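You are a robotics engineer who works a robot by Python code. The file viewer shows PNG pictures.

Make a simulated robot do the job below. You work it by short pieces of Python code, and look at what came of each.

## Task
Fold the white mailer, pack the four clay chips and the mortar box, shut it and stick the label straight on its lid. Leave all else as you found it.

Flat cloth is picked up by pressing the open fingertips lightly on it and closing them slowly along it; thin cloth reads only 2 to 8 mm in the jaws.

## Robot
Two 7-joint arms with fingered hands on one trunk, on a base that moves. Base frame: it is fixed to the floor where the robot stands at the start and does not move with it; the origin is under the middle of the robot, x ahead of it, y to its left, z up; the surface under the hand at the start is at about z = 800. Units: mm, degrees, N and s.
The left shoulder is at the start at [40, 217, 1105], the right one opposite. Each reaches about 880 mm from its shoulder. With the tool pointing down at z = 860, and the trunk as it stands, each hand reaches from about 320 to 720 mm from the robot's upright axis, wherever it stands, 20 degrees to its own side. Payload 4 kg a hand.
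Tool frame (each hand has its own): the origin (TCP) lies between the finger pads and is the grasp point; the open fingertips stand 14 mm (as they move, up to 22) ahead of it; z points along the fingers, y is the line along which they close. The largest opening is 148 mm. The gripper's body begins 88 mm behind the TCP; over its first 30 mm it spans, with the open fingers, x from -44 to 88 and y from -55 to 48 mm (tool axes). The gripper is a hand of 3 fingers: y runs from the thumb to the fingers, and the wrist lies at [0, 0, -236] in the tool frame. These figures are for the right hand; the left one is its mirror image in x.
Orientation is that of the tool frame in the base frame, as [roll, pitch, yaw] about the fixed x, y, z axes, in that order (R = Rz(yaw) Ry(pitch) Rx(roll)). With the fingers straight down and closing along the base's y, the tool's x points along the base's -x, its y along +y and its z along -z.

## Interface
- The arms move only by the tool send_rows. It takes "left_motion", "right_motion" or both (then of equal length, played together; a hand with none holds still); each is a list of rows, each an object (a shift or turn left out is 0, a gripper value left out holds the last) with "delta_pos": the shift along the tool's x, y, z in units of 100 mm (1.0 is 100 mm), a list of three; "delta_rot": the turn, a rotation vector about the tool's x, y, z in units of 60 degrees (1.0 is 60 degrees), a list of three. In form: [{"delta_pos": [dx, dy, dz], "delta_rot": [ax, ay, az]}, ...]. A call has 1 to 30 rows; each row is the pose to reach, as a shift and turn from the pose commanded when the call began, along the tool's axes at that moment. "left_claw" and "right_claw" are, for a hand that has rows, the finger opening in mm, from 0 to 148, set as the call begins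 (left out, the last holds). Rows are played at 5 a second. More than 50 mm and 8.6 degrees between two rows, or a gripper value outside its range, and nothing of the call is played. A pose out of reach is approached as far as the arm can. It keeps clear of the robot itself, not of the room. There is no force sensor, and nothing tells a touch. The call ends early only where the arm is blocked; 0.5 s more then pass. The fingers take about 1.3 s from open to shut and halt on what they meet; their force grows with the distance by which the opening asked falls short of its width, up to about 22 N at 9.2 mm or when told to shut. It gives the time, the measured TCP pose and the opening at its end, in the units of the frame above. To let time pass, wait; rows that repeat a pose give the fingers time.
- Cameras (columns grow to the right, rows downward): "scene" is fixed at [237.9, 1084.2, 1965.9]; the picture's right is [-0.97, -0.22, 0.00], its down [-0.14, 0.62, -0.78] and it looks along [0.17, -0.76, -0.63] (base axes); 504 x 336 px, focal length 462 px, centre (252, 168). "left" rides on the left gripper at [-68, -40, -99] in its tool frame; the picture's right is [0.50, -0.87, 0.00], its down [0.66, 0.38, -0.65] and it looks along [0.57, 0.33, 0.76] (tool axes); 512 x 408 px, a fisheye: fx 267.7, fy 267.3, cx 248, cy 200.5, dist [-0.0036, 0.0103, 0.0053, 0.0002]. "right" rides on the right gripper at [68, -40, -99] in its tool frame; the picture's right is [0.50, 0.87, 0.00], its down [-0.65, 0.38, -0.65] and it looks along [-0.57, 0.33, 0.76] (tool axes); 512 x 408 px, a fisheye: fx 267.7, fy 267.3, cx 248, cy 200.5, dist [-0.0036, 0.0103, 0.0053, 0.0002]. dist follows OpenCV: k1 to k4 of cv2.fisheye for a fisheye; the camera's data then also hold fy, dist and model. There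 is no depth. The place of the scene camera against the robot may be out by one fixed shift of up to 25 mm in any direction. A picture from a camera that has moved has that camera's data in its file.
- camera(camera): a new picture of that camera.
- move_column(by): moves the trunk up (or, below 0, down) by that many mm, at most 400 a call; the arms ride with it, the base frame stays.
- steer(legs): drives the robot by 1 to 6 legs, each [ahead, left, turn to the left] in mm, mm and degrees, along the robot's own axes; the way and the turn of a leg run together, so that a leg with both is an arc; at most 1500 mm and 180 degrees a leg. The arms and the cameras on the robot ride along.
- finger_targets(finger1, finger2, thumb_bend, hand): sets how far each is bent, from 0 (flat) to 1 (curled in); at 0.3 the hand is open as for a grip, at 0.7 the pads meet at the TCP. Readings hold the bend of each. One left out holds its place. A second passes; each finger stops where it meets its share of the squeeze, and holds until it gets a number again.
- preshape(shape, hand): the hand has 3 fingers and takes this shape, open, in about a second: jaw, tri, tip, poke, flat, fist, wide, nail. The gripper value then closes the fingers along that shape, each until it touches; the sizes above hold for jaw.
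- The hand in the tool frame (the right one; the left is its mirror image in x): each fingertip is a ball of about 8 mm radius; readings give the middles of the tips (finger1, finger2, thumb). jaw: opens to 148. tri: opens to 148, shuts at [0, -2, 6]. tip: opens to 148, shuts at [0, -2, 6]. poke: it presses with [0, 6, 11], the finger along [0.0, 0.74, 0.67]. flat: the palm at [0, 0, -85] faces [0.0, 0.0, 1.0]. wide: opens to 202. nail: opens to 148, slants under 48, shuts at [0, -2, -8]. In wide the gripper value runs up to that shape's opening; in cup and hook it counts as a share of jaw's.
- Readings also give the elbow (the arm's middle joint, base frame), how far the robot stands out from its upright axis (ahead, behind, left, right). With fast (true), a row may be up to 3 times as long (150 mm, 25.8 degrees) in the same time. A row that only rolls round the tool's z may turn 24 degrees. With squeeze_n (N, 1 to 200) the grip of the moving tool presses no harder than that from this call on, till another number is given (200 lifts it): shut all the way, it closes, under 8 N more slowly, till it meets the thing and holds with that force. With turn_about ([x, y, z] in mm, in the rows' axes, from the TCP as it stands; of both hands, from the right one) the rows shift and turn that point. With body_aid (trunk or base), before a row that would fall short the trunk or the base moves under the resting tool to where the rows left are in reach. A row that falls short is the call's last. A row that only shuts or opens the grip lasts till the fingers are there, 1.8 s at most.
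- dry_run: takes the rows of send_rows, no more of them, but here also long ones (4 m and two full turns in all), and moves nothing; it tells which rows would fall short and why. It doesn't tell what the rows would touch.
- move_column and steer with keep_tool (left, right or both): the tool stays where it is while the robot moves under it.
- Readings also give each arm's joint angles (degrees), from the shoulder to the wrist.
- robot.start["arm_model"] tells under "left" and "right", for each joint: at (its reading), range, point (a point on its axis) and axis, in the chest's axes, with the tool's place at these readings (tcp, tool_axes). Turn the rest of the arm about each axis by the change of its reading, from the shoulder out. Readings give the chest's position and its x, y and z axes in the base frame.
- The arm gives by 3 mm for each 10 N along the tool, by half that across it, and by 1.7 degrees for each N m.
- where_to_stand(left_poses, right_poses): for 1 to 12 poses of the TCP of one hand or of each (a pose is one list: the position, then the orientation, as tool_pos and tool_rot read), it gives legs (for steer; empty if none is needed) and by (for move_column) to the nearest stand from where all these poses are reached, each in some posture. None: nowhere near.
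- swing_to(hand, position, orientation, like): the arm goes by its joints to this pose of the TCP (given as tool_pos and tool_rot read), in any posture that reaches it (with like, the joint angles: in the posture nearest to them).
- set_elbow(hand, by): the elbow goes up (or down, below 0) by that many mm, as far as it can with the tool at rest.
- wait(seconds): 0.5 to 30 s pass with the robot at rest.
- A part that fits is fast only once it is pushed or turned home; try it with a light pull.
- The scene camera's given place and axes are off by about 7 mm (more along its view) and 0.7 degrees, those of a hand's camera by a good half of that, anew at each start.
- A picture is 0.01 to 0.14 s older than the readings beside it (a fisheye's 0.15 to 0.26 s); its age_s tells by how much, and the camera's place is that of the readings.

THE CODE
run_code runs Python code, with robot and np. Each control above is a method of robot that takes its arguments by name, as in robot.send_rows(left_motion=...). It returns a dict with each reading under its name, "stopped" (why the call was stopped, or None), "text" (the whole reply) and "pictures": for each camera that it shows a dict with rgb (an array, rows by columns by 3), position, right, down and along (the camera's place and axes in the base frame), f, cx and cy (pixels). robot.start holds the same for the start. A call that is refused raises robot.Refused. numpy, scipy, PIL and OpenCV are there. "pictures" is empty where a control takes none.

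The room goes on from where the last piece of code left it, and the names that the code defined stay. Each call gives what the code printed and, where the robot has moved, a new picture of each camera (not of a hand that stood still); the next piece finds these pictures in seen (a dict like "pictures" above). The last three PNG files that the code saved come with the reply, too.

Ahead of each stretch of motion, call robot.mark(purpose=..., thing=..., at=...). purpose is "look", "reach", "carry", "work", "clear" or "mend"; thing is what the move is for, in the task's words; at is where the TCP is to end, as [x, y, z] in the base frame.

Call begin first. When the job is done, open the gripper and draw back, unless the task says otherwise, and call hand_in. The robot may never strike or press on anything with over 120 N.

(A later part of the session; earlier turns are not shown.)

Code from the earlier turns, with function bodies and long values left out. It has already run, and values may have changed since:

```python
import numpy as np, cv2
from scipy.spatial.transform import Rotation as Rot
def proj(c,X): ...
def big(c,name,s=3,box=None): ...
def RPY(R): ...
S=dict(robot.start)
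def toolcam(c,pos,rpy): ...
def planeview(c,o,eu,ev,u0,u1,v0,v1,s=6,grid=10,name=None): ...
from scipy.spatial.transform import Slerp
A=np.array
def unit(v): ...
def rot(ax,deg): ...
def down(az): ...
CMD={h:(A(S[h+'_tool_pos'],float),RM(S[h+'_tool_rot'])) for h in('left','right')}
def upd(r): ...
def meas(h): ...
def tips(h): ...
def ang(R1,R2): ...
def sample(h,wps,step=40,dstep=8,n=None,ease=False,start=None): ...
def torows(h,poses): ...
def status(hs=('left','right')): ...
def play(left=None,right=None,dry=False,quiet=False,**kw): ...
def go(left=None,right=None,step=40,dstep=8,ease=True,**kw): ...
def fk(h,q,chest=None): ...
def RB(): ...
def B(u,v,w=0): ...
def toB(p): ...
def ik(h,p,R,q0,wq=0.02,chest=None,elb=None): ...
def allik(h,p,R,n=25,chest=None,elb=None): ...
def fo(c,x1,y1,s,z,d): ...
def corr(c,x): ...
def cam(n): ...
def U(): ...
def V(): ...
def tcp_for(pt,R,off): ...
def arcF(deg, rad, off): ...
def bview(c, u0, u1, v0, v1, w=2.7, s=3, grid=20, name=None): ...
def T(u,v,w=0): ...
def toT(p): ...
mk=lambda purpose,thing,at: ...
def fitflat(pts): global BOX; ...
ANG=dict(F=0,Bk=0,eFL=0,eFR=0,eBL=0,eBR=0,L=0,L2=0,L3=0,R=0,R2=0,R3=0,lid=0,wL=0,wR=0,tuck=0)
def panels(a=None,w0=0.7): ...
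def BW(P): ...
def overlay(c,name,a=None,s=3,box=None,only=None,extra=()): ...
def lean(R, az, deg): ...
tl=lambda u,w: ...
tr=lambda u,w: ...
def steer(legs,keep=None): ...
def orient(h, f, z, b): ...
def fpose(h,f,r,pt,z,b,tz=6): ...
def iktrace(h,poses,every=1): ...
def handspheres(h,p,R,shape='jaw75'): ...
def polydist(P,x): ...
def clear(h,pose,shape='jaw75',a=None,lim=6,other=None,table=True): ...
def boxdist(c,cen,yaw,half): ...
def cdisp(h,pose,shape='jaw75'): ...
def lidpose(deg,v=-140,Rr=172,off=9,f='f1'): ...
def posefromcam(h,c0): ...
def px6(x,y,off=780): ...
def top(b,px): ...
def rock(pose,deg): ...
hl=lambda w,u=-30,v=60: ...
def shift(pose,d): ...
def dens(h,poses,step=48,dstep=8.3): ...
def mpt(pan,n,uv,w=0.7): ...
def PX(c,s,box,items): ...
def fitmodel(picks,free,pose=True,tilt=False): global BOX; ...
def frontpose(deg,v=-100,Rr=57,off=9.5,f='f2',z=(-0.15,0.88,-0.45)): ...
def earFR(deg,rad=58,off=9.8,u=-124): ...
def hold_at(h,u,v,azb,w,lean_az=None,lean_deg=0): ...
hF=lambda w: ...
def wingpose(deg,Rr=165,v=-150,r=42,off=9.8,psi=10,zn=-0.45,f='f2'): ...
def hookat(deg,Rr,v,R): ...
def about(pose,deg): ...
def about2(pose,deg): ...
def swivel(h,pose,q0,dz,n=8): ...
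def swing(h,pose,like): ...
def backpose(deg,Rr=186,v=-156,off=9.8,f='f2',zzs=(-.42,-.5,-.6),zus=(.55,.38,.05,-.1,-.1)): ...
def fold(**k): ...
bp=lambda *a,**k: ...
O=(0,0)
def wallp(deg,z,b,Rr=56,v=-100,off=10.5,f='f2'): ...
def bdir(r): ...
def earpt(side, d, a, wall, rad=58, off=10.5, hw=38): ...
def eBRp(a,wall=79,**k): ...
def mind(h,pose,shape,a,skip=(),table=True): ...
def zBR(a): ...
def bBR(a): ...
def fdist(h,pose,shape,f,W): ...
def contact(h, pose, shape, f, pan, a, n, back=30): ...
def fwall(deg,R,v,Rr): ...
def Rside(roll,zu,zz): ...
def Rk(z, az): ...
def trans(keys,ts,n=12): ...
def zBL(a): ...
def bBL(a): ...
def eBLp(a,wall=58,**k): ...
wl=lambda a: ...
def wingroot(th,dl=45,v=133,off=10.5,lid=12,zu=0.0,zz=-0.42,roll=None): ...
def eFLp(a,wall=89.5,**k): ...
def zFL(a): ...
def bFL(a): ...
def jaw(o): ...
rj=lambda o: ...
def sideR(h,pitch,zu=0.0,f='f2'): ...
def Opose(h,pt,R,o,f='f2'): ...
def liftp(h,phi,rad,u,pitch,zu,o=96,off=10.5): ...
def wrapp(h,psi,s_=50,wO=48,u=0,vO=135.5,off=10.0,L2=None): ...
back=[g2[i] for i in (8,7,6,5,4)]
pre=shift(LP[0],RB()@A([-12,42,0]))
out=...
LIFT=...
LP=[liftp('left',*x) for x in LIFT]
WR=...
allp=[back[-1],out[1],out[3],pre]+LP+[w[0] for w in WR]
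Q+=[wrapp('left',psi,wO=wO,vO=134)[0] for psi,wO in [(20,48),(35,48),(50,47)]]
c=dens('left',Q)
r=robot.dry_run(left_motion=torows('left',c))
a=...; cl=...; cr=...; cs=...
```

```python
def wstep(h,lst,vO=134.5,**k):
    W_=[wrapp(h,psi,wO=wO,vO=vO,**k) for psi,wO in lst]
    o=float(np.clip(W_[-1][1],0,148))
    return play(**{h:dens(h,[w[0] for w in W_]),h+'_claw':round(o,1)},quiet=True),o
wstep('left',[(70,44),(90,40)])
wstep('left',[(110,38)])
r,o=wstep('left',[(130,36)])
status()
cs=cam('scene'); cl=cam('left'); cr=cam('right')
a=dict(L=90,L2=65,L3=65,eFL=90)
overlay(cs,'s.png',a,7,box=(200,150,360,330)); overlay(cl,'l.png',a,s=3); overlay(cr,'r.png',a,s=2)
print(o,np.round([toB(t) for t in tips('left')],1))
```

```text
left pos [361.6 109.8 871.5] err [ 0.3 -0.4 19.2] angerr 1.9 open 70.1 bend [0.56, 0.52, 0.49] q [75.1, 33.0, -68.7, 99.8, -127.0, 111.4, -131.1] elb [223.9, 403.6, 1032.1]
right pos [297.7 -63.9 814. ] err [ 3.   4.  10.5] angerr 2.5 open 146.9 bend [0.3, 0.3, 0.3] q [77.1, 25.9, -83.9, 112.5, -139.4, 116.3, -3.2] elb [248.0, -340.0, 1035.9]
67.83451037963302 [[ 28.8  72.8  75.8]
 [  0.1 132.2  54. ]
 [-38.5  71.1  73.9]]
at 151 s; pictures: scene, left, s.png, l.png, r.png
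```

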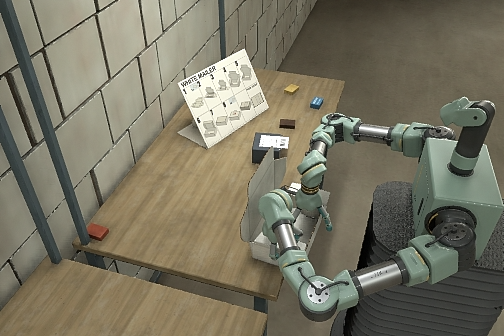

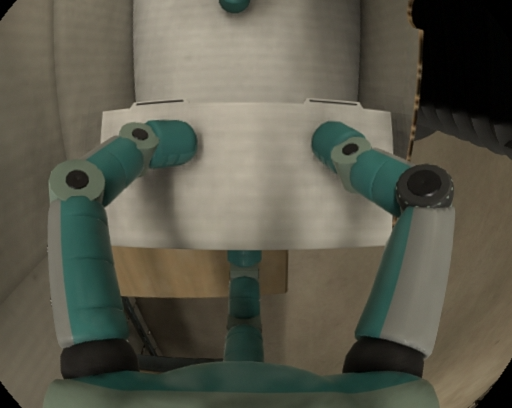

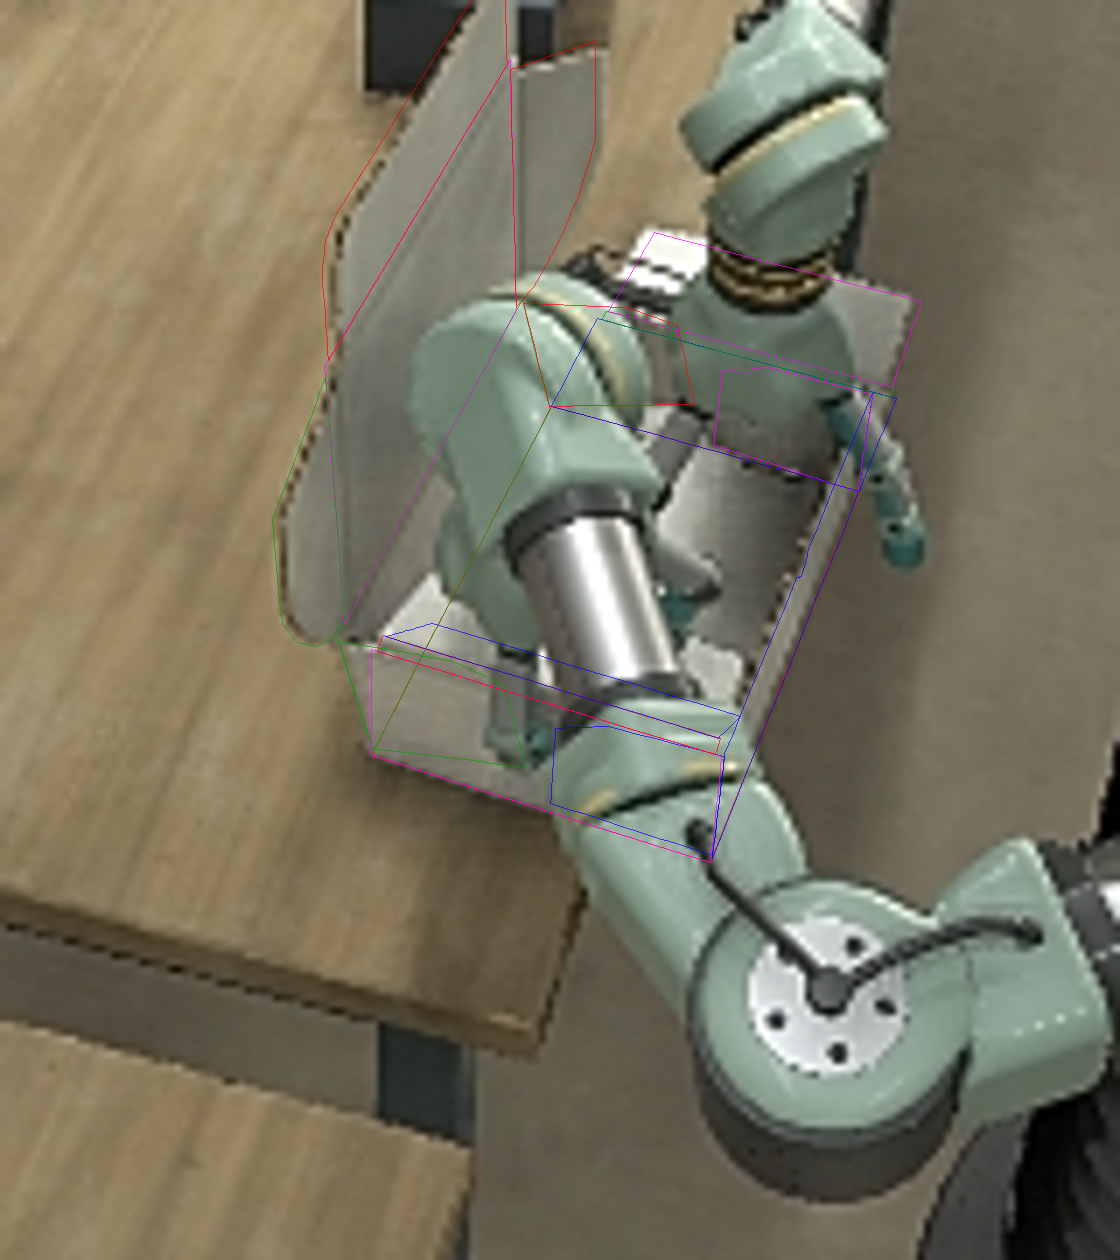

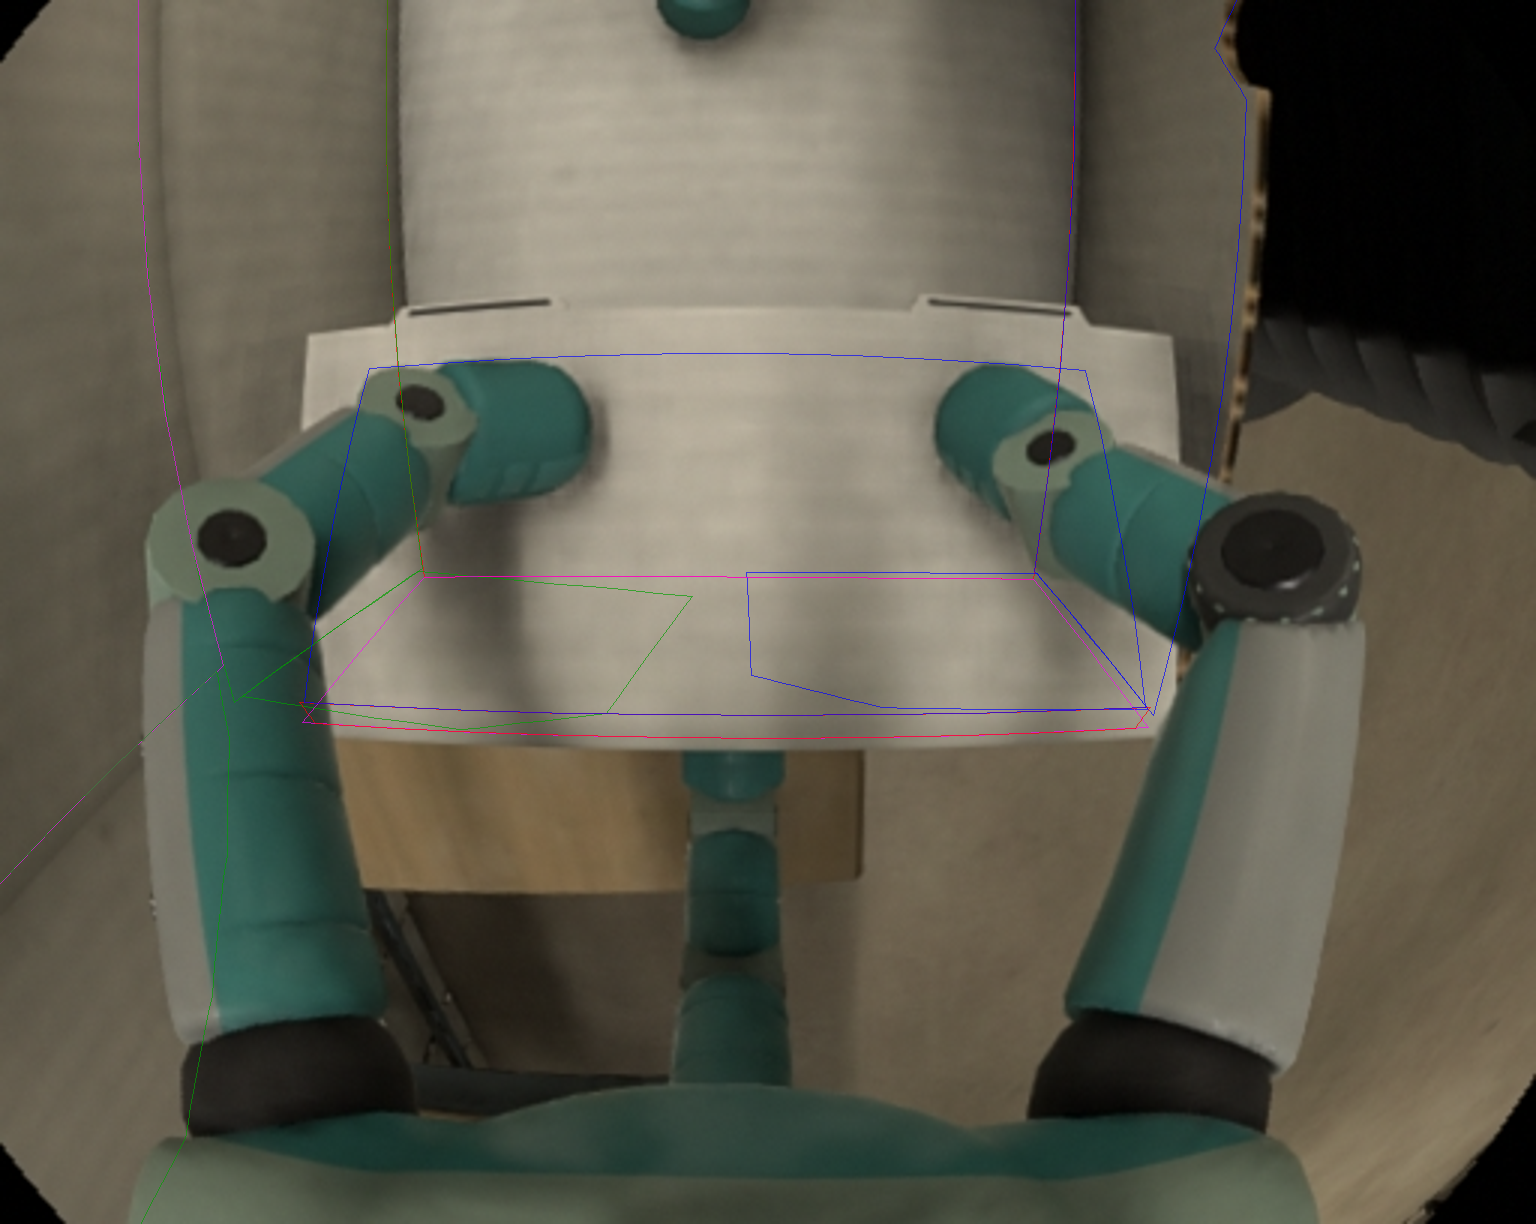

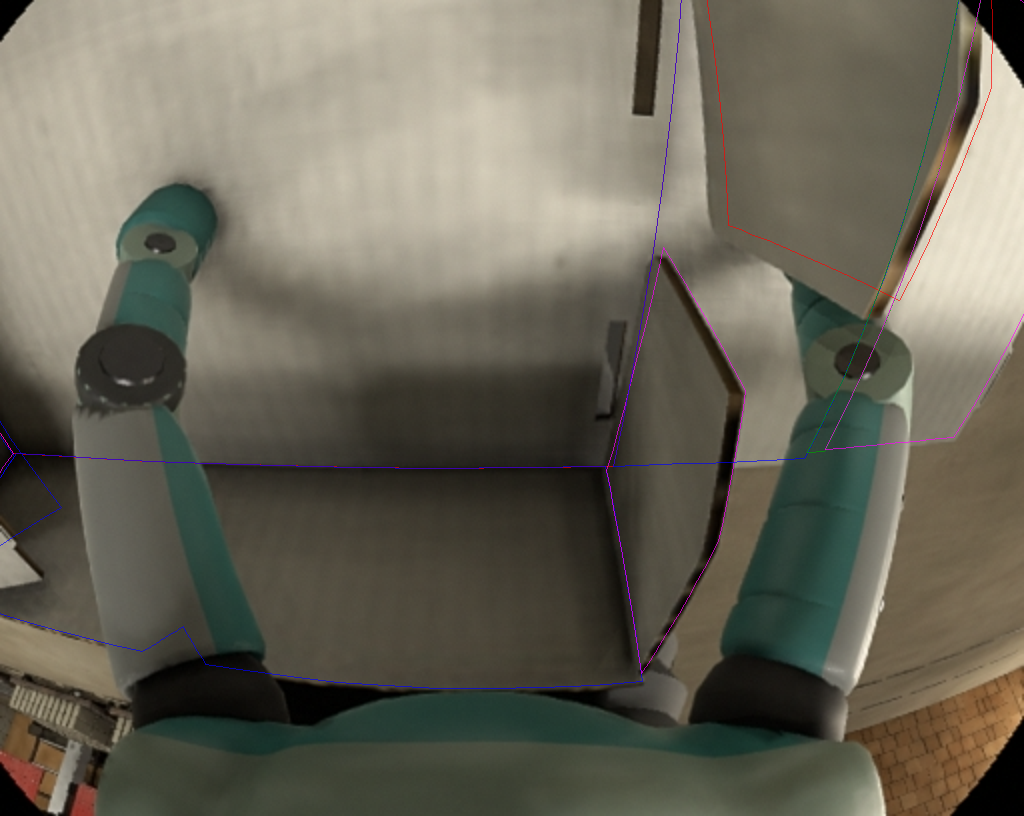

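```python
big(cl,'l.png',8,box=(340,80,470,280)); big(cl,'l2.png',8,box=(40,80,170,280)); big(cs,'s.png',16,box=(240,215,325,280))
pk=PX(cl,3,O,[('L3',(75.3,275.5),(308,335)),('L3',(-75.3,275.5),(1172,338)),('L3',(60,275.5),(392,324)),('L3',(-60,275.5),(1090,324)),('F',(-154,10.7),(1266,92))])
pk+=PX(cr,2,O,[('L3',(-75.3,275.5),(43,580))])
sv=dict(ANG); ANG.update(L=90,L2=52,L3=52)
fitmodel(pk,['L','L3','F'],pose=False)
```

```text
c [345.6  15.9] T [-250.1   20.7] yaw -9.4 tilt None {'L': 88.3, 'L3': 54.4, 'F': 86.5}
res [3.9 5.4 7.  3.8 4.2 1.1]
at 151 s; pictures: l.png, l2.png, s.png
```

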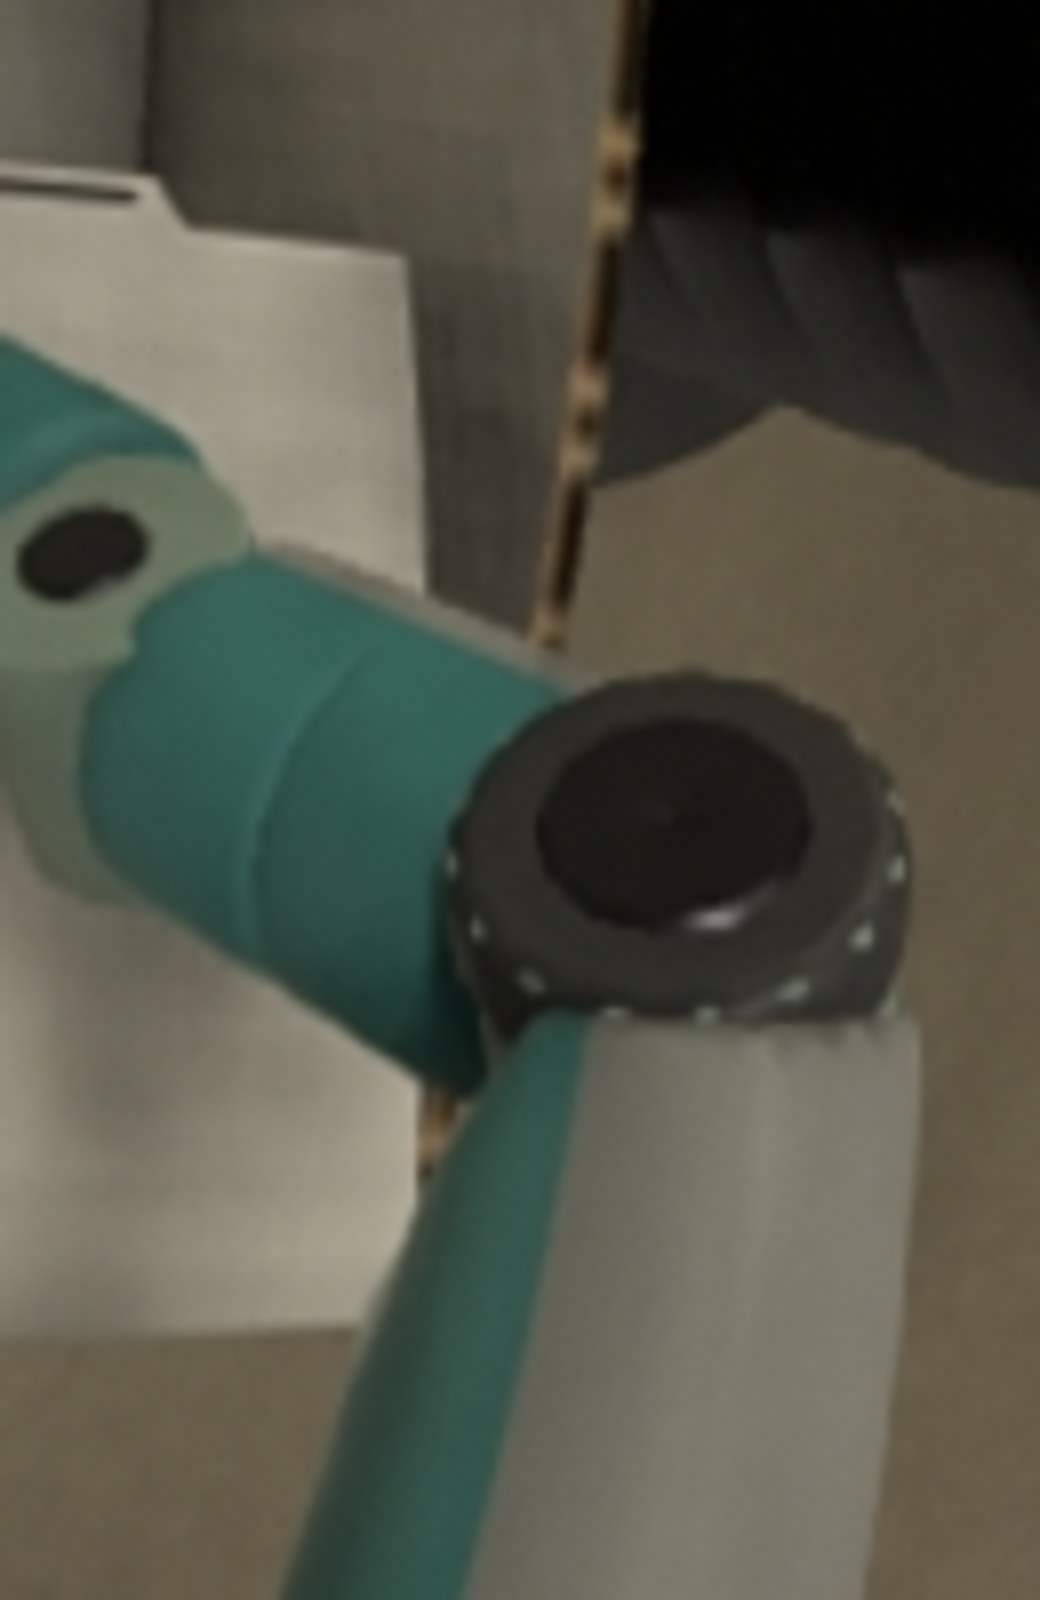

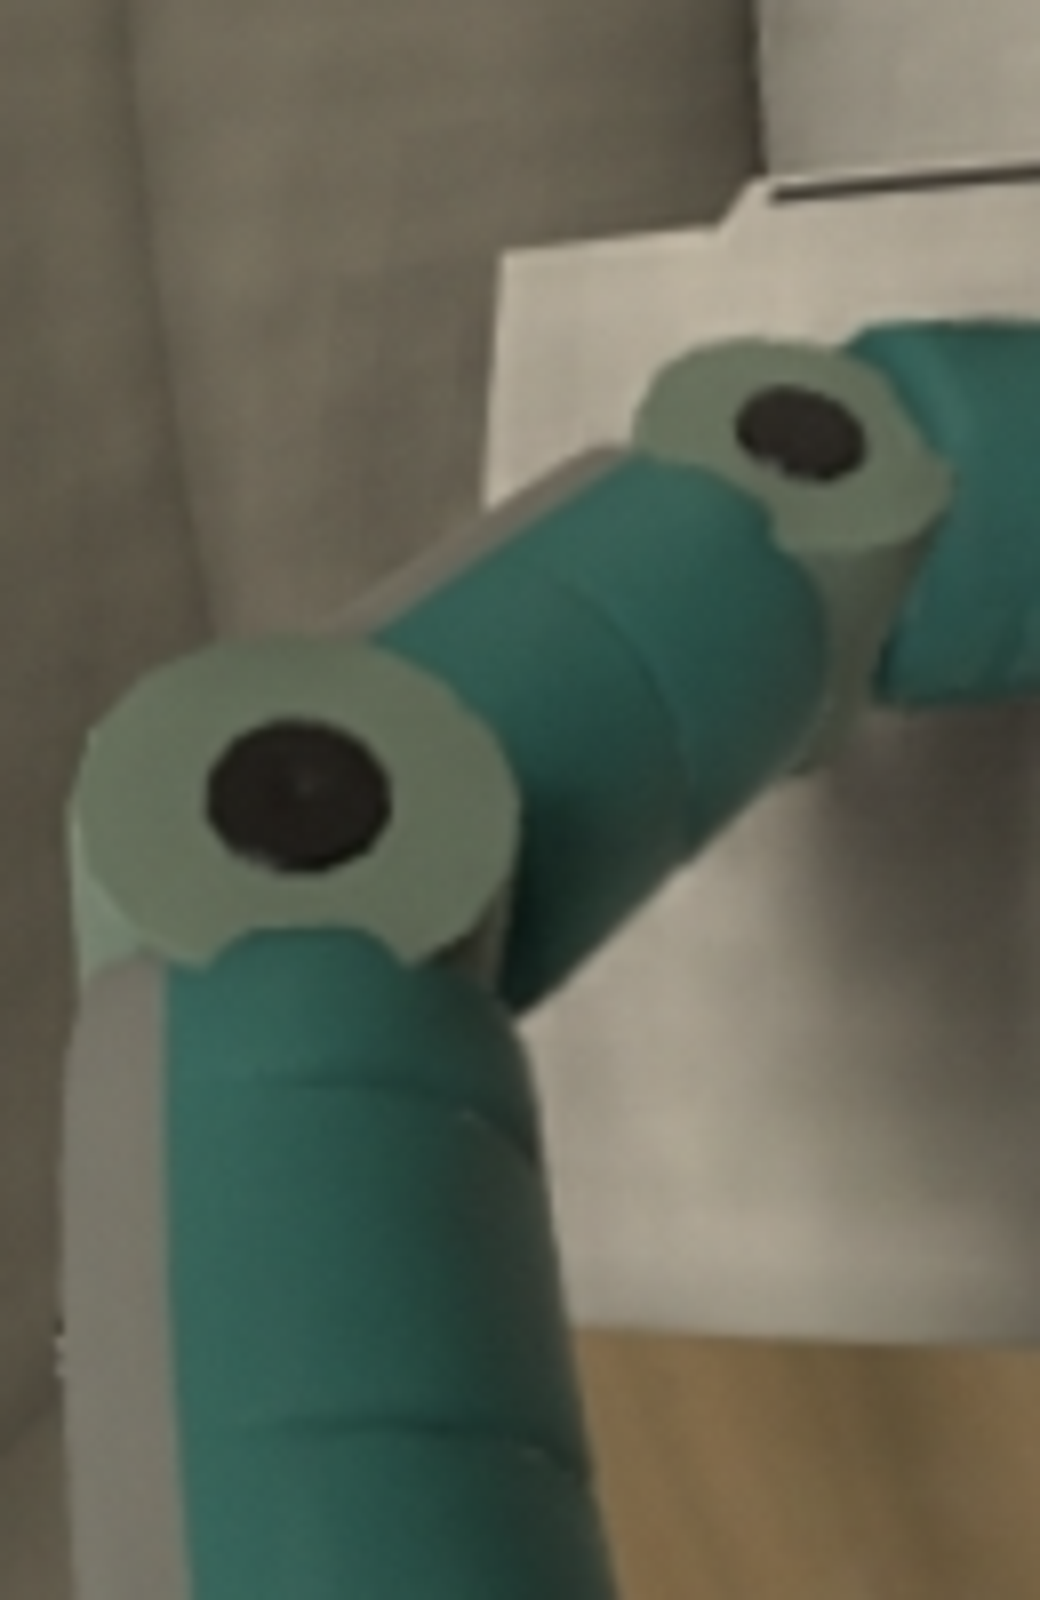

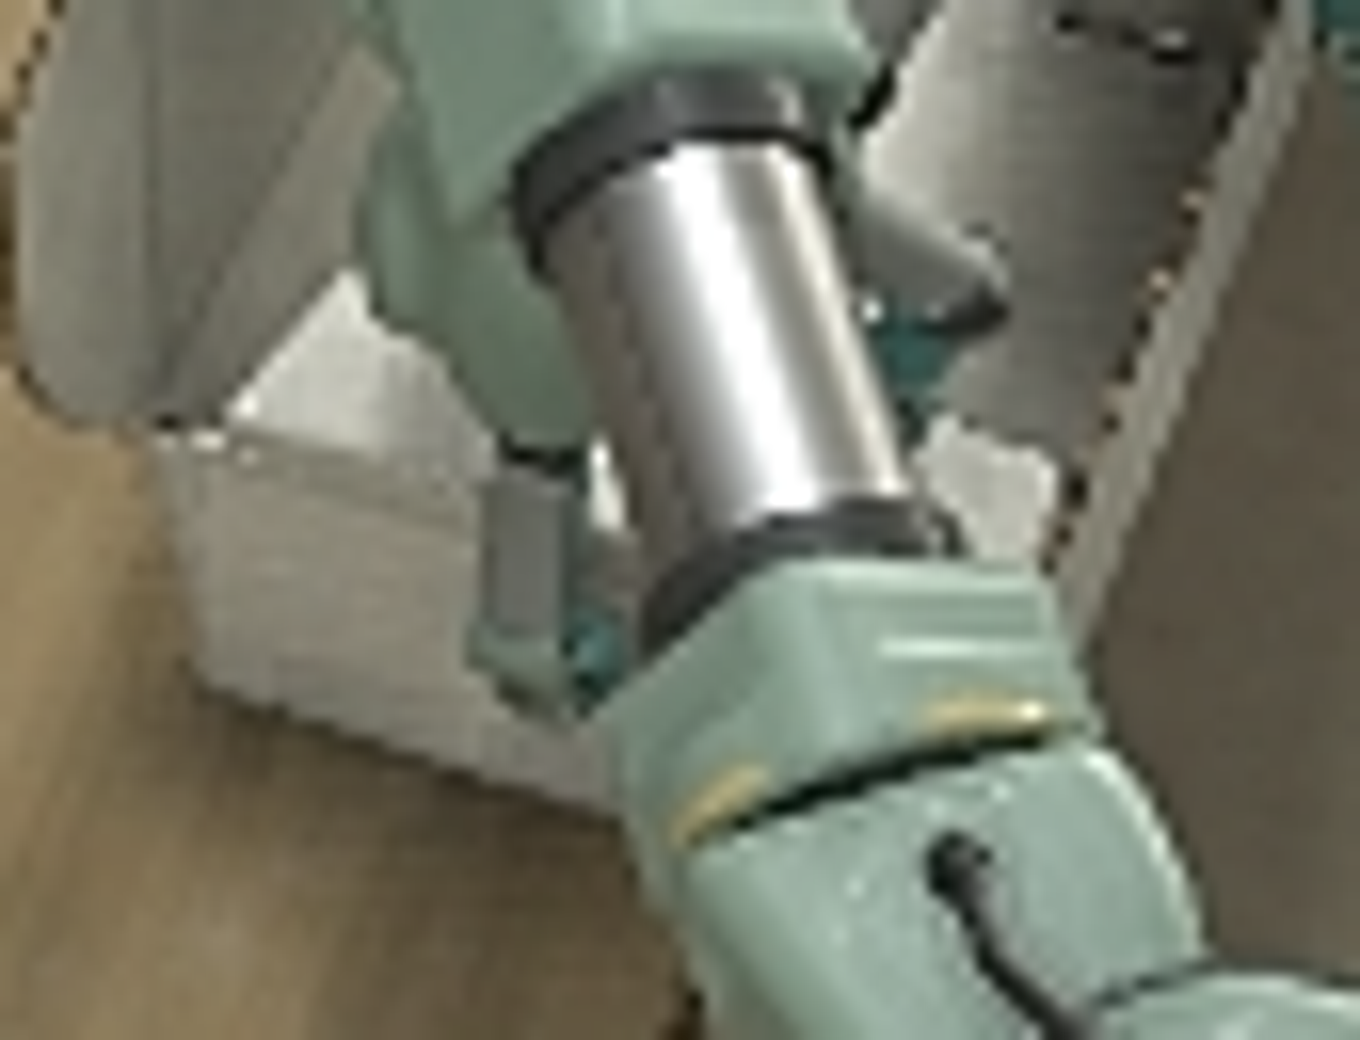

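```python
ANG.update(L=90,L2=53,L3=53,F=89,eFL=90,Bk=78.5,lid=11)
p,R=CMD['left']
mk('mend','left side wall of the mailer',p+A([0,0,12]))
play(left=[(p+A([0,0,6]),R),(p+A([0,0,12]),R)])
othL=handspheres('left',*meas('left'),jaw(68))
pr,Rr_=CMD['right']
Rb=orient('right','f2',(-0.05,0.96,-0.27),(-1,0,0))
slR=Slerp([0,1],Rot.from_matrix([Rr_,Rb]))
def behind(u,v=15,w=125): return Opose('right',(u,v,w),Rb,148)
wp=[(B(-38,-92,60),Rr_),(B(-38,-100,105),Rr_),(B(-20,-190,150),slR(0.45).as_matrix()),(B(60,-235,165),slR(0.85).as_matrix()),(B(190,-225,155),Rb),behind(120,-100,135),behind(116)]
g1=sample('right',wp,step=42,ease=True)
for q in g1: print(np.round(toB(q[0])),clear('right',q,'jaw148',lim=10,other=othL),cdisp('right',q,'jaw148'))
g2=[behind(u) for u in (104,94,84,80)]
print(clear('right',g2[-1],'jaw148',{'Bk':90},lim=15,other=othL)); print(clear('left',meas('left'),jaw(68),{'Bk':90},lim=15))
ps=dens('right',g1+g2); print(len(ps)); iktrace('right',ps,3)
r=robot.dry_run(right_motion=torows('right',ps[:30])); print(r['text'][:400])
```

```text
["left joints allow a turn about the tool's z of: [50.0, -320.0]"]
left pos [362.9 110.5 875.8] err [ 1.6  0.3 11.5] angerr 1.2 open 68.4 bend [0.56, 0.52, 0.5] q [75.8, 32.9, -69.2, 100.5, -127.6, 111.9, -130.4] elb [224.1, 400.6, 1035.7]
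[-37. -91.  28.] f20/F:5 f21/F:9 thtip/base:10 f1tip/R:10 (246, 'f12')
[-38. -93.  68.]  (245, 'f12')
[ -38. -101.  106.]  (239, 'f1tip')
[ -34. -122.  116.]  (222, 'f12')
[ -29. -143.  126.] cam/wR:9 (206, 'f12')
[ -25. -163.  137.]  (191, 'f12')
[ -21. -184.  147.]  (177, 'f12')
[  -6. -198.  153.]  (158, 'f11')
[  15. -210.  157.]  (137, 'f11')
[  36. -221.  160.] thtip/wR:1 th2/wR:5 (118, 'f11')
[  56. -233.  164.]  (98, 'f11')
[  93. -232.  162.]  (80, 'f11')
[ 133. -229.  159.]  (71, 'f10')
[ 173. -226.  156.]  (61, 'f10')
[ 192. -202.  151.]  (63, 'palm')
[ 196. -162.  145.]  (76, 'body')
[ 200. -123.  139.]  (72, 'wrist')
[201. -83. 134.]  (74, 'wrist')
[200. -43. 130.]  (81, 'wrist')
[198.  -3. 127.] f2tip/lid:10 (98, 'wrist')
[198.  13. 126.] f2tip/lid:9 (107, 'wrist')
f2tip/lid:-2 f22/lid:-1 f21/lid:6
f2tip/L:0 thtip/L3:1 f1tip/L3:1 f22/L:4 f11/lid:4 f2tip/eFL:5 f2tip/eBL:5 th2/L3:5 f12/L3:6 f10/lid:7 f22/L2:7 f2tip/L2:8 f22/eFL:9 palm/wL:9 f22/eBL:10 body/wL:11 palm/lid:11 wrist/tuck:13 body/lid:15 f22/L3:15
25
0 e0.0 [  78.    26.6  -82.9  110.8 -136.1  117.    -6.2] elb [ 241.8 -341.5 1042.2] wr [-27.7 -91.5 263.1]
3 e0.0 [  83.    35.4  -72.7  116.2 -126.7  118.6  -10.2] elb [ 221.4 -393.3 1079.7] wr [ -24.  -155.2  349. ]
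6 e0.0 [  68.9   55.   -53.3  118.6 -109.6  101.2  -21. ] elb [ 129.3 -490.6 1043. ] wr [ -10.8 -305.6  348.4]
9 e0.0 [ 54.1  59.9 -40.4 101.3 -88.5  88.9 -44.7] elb [  84.8 -511.6 1009.7] wr [  46.9 -412.1  298.3]
12 e0.0 [ 58.1  48.2 -40.9  68.7 -82.1  97.8 -70.9] elb [ 140.2 -464.4  991.3] wr [ 144.7 -449.7  242.1]
15 e0.0 [ 65.9  32.8 -44.8  44.2 -84.2 101.1 -82.7] elb [ 208.1 -385.4  998.3] wr [ 207.8 -389.   208.8]
18 e0.0 [ 65.2  21.5 -44.1  45.  -85.9  88.6 -73.7] elb [ 233.1 -319.3  982.5] wr [ 211.5 -269.5  194.1]
21 e0.0 [ 63.3  17.4 -43.9  49.7 -87.3  81.4 -66.6] elb [ 235.2 -294.5  968.8] wr [ 197.6 -213.4  189.2]
24 e0.0 [ 59.3  20.4 -43.   60.9 -88.3  77.4 -59.2] elb [ 220.5 -313.4  949.4] wr [ 173.5 -213.4  189.2]
every row is in reach
right fingertips at the last pose, as now bent (base frame): [[547.0, -14.0, 856.0], [427.0, 19.0, 926.0], [554.0, 23.0, 993.0]]
at 152 s; pictures: scene
```

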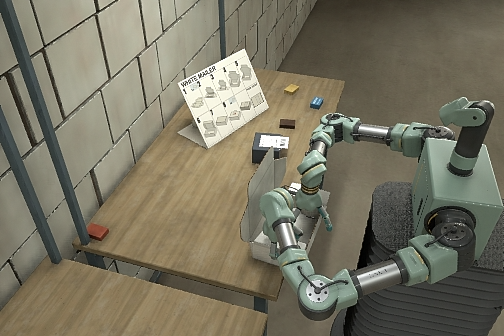

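```python
wp=[(B(-25,-205,150),slR(0.45).as_matrix()),(B(55,-255,168),slR(0.85).as_matrix()),(B(188,-232,158),Rb),behind(120,-100,135),behind(116)]
g0=[(B(-37.5,-90,w_),Rr_) for w_ in (14,22,36,60,90)]
g1=sample('right',wp,step=42,ease=True,start=g0[-1])
for q in g1[:9]: print(np.round(toB(q[0])),clear('right',q,'jaw148',lim=12,other=othL),cdisp('right',q,'jaw148'))
mk('mend','back wall of the mailer',behind(116)[0])
play(right=dens('right',g0))
cs=cam('scene'); cl=cam('left'); cr=cam('right')
overlay(cs,'s.png',None,7,box=(200,150,360,330)); overlay(cl,'l.png',None,s=2); overlay(cr,'r.png',None,s=3); status()
```

```text
[ -36. -106.   98.]  (234, 'f1tip')
[ -33. -132.  112.] cam/wR:6 (214, 'f1tip')
[ -30. -158.  125.] cam/wR:11 (196, 'f12')
[ -27. -184.  139.]  (180, 'f12')
[ -21. -207.  151.]  (164, 'f12')
[  -1. -220.  155.]  (142, 'f11')
[  19. -233.  160.] thtip/wR:10 (121, 'f11')
[  40. -246.  165.]  (101, 'f11')
[  65. -253.  167.]  (82, 'f11')
["right joints allow a turn about the tool's z of: [200.0, -180.0]"]
right pos [297.3 -63.1 890.7] err [3.4 3.6 0.7] angerr 0.4 open 147.6 bend [0.3, 0.3, 0.3] q [85.3, 25.3, -79.4, 111.9, -131.7, 123.7, -6.6] elb [256.1, -335.9, 1082.0]
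left pos [363.2 110.2 875.7] err [ 1.9 -0.  11.4] angerr 0.8 open 68.5 bend [0.56, 0.52, 0.5] q [76.1, 32.9, -69.3, 101.0, -127.7, 112.3, -130.2] elb [225.5, 402.7, 1035.7]
right pos [297.3 -63.1 890.7] err [3.4 3.6 0.7] angerr 0.4 open 147.6 bend [0.3, 0.3, 0.3] q [85.3, 25.3, -79.4, 111.9, -131.7, 123.7, -6.6] elb [256.1, -335.9, 1082.0]
at 154 s; pictures: scene, right, s.png, l.png, r.png
```

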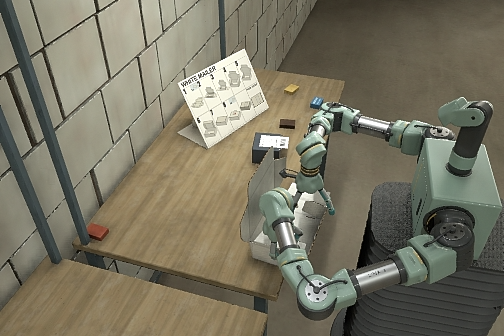

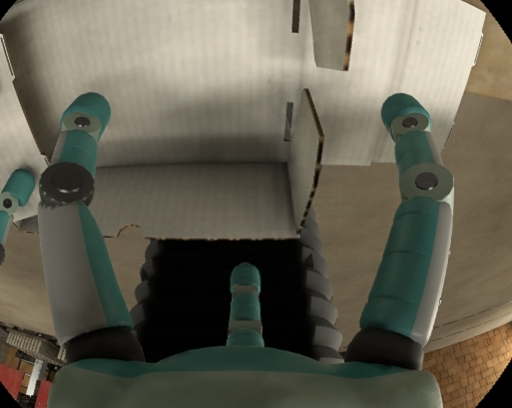

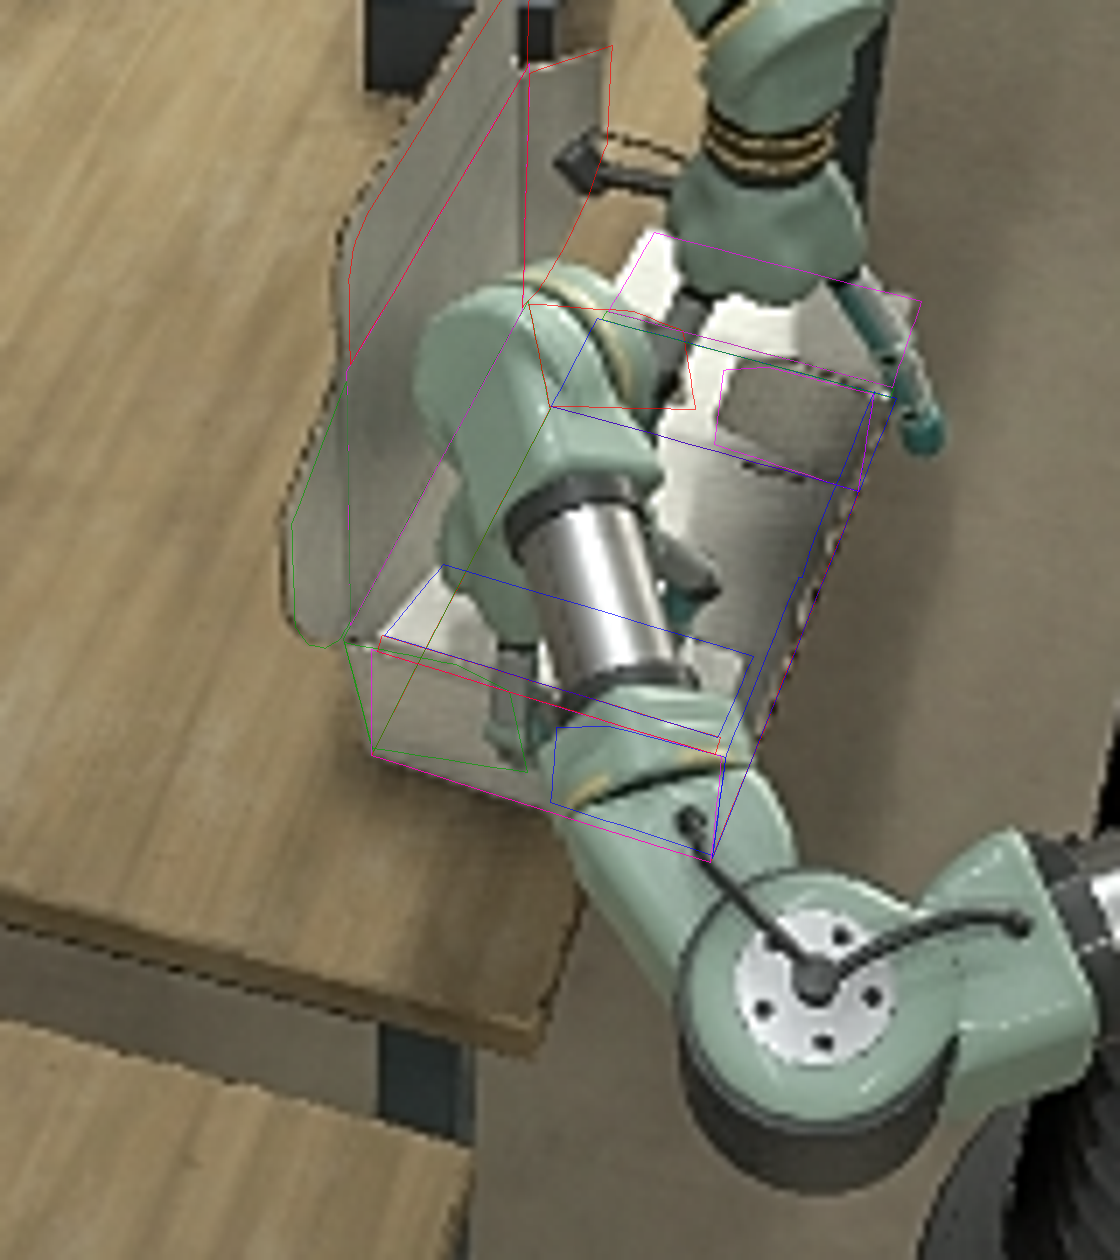

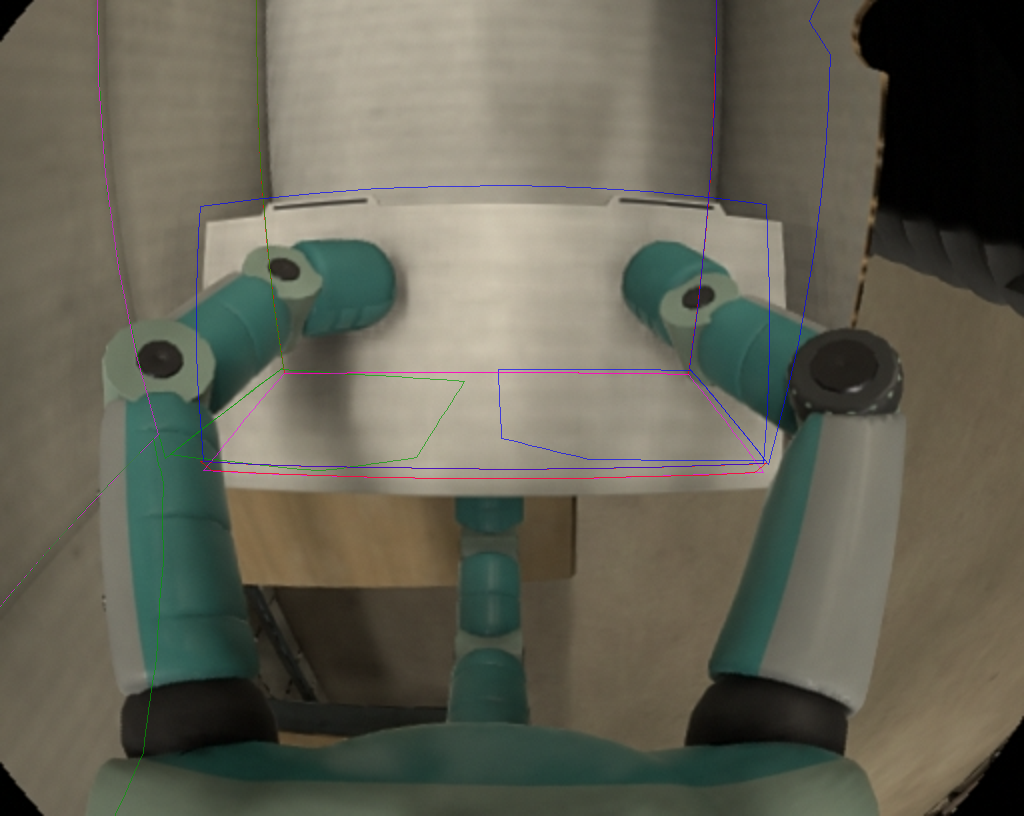

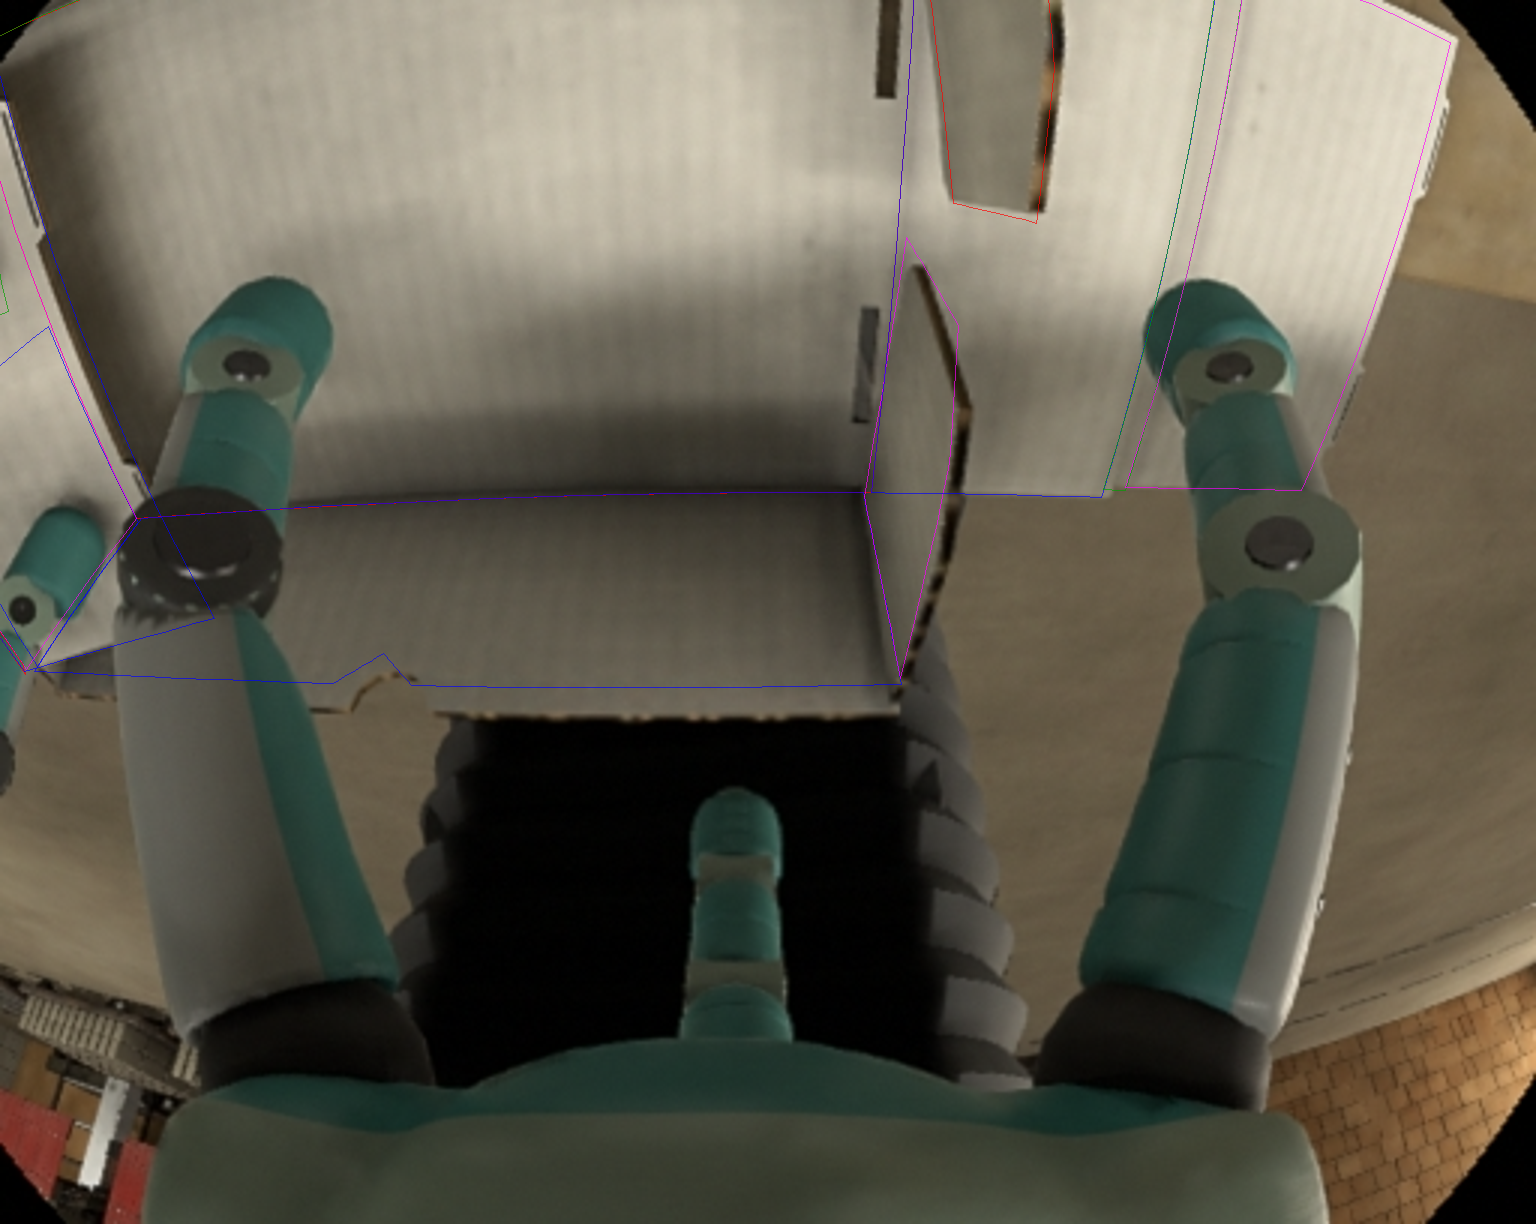

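```python
ANG.update(F=80)
g1[1]=shift(g1[1],RB()@A([-6,0,0])); g1[2]=shift(g1[2],RB()@A([-6,0,0]))
play(right=dens('right',g1[:5]))
cr=cam('right'); overlay(cr,'r.png',None,s=3)
uv=proj(cr,B(0,110,30)); print(uv)
x,y=[int(t) for t in np.ravel(uv)]; bx=(max(0,x-90),max(0,y-70),min(512,x+90),min(408,y+70)); big(cr,'r2.png',8,box=bx); print(bx)
```

```text
["right joints allow a turn about the tool's z of: [230.0, -150.0]"]
right pos [ 293.7 -181.9  949.8] err [ 3.1  3.2 -1. ] angerr 0.5 open 147.6 bend [0.3, 0.3, 0.3] q [63.9, 58.8, -46.8, 119.8, -106.7, 99.8, -23.6] elb [109.2, -507.5, 1033.2]
[115.7  57.9]
(25, 0, 205, 127)
at 156 s; pictures: scene, right, r.png, r2.png
```

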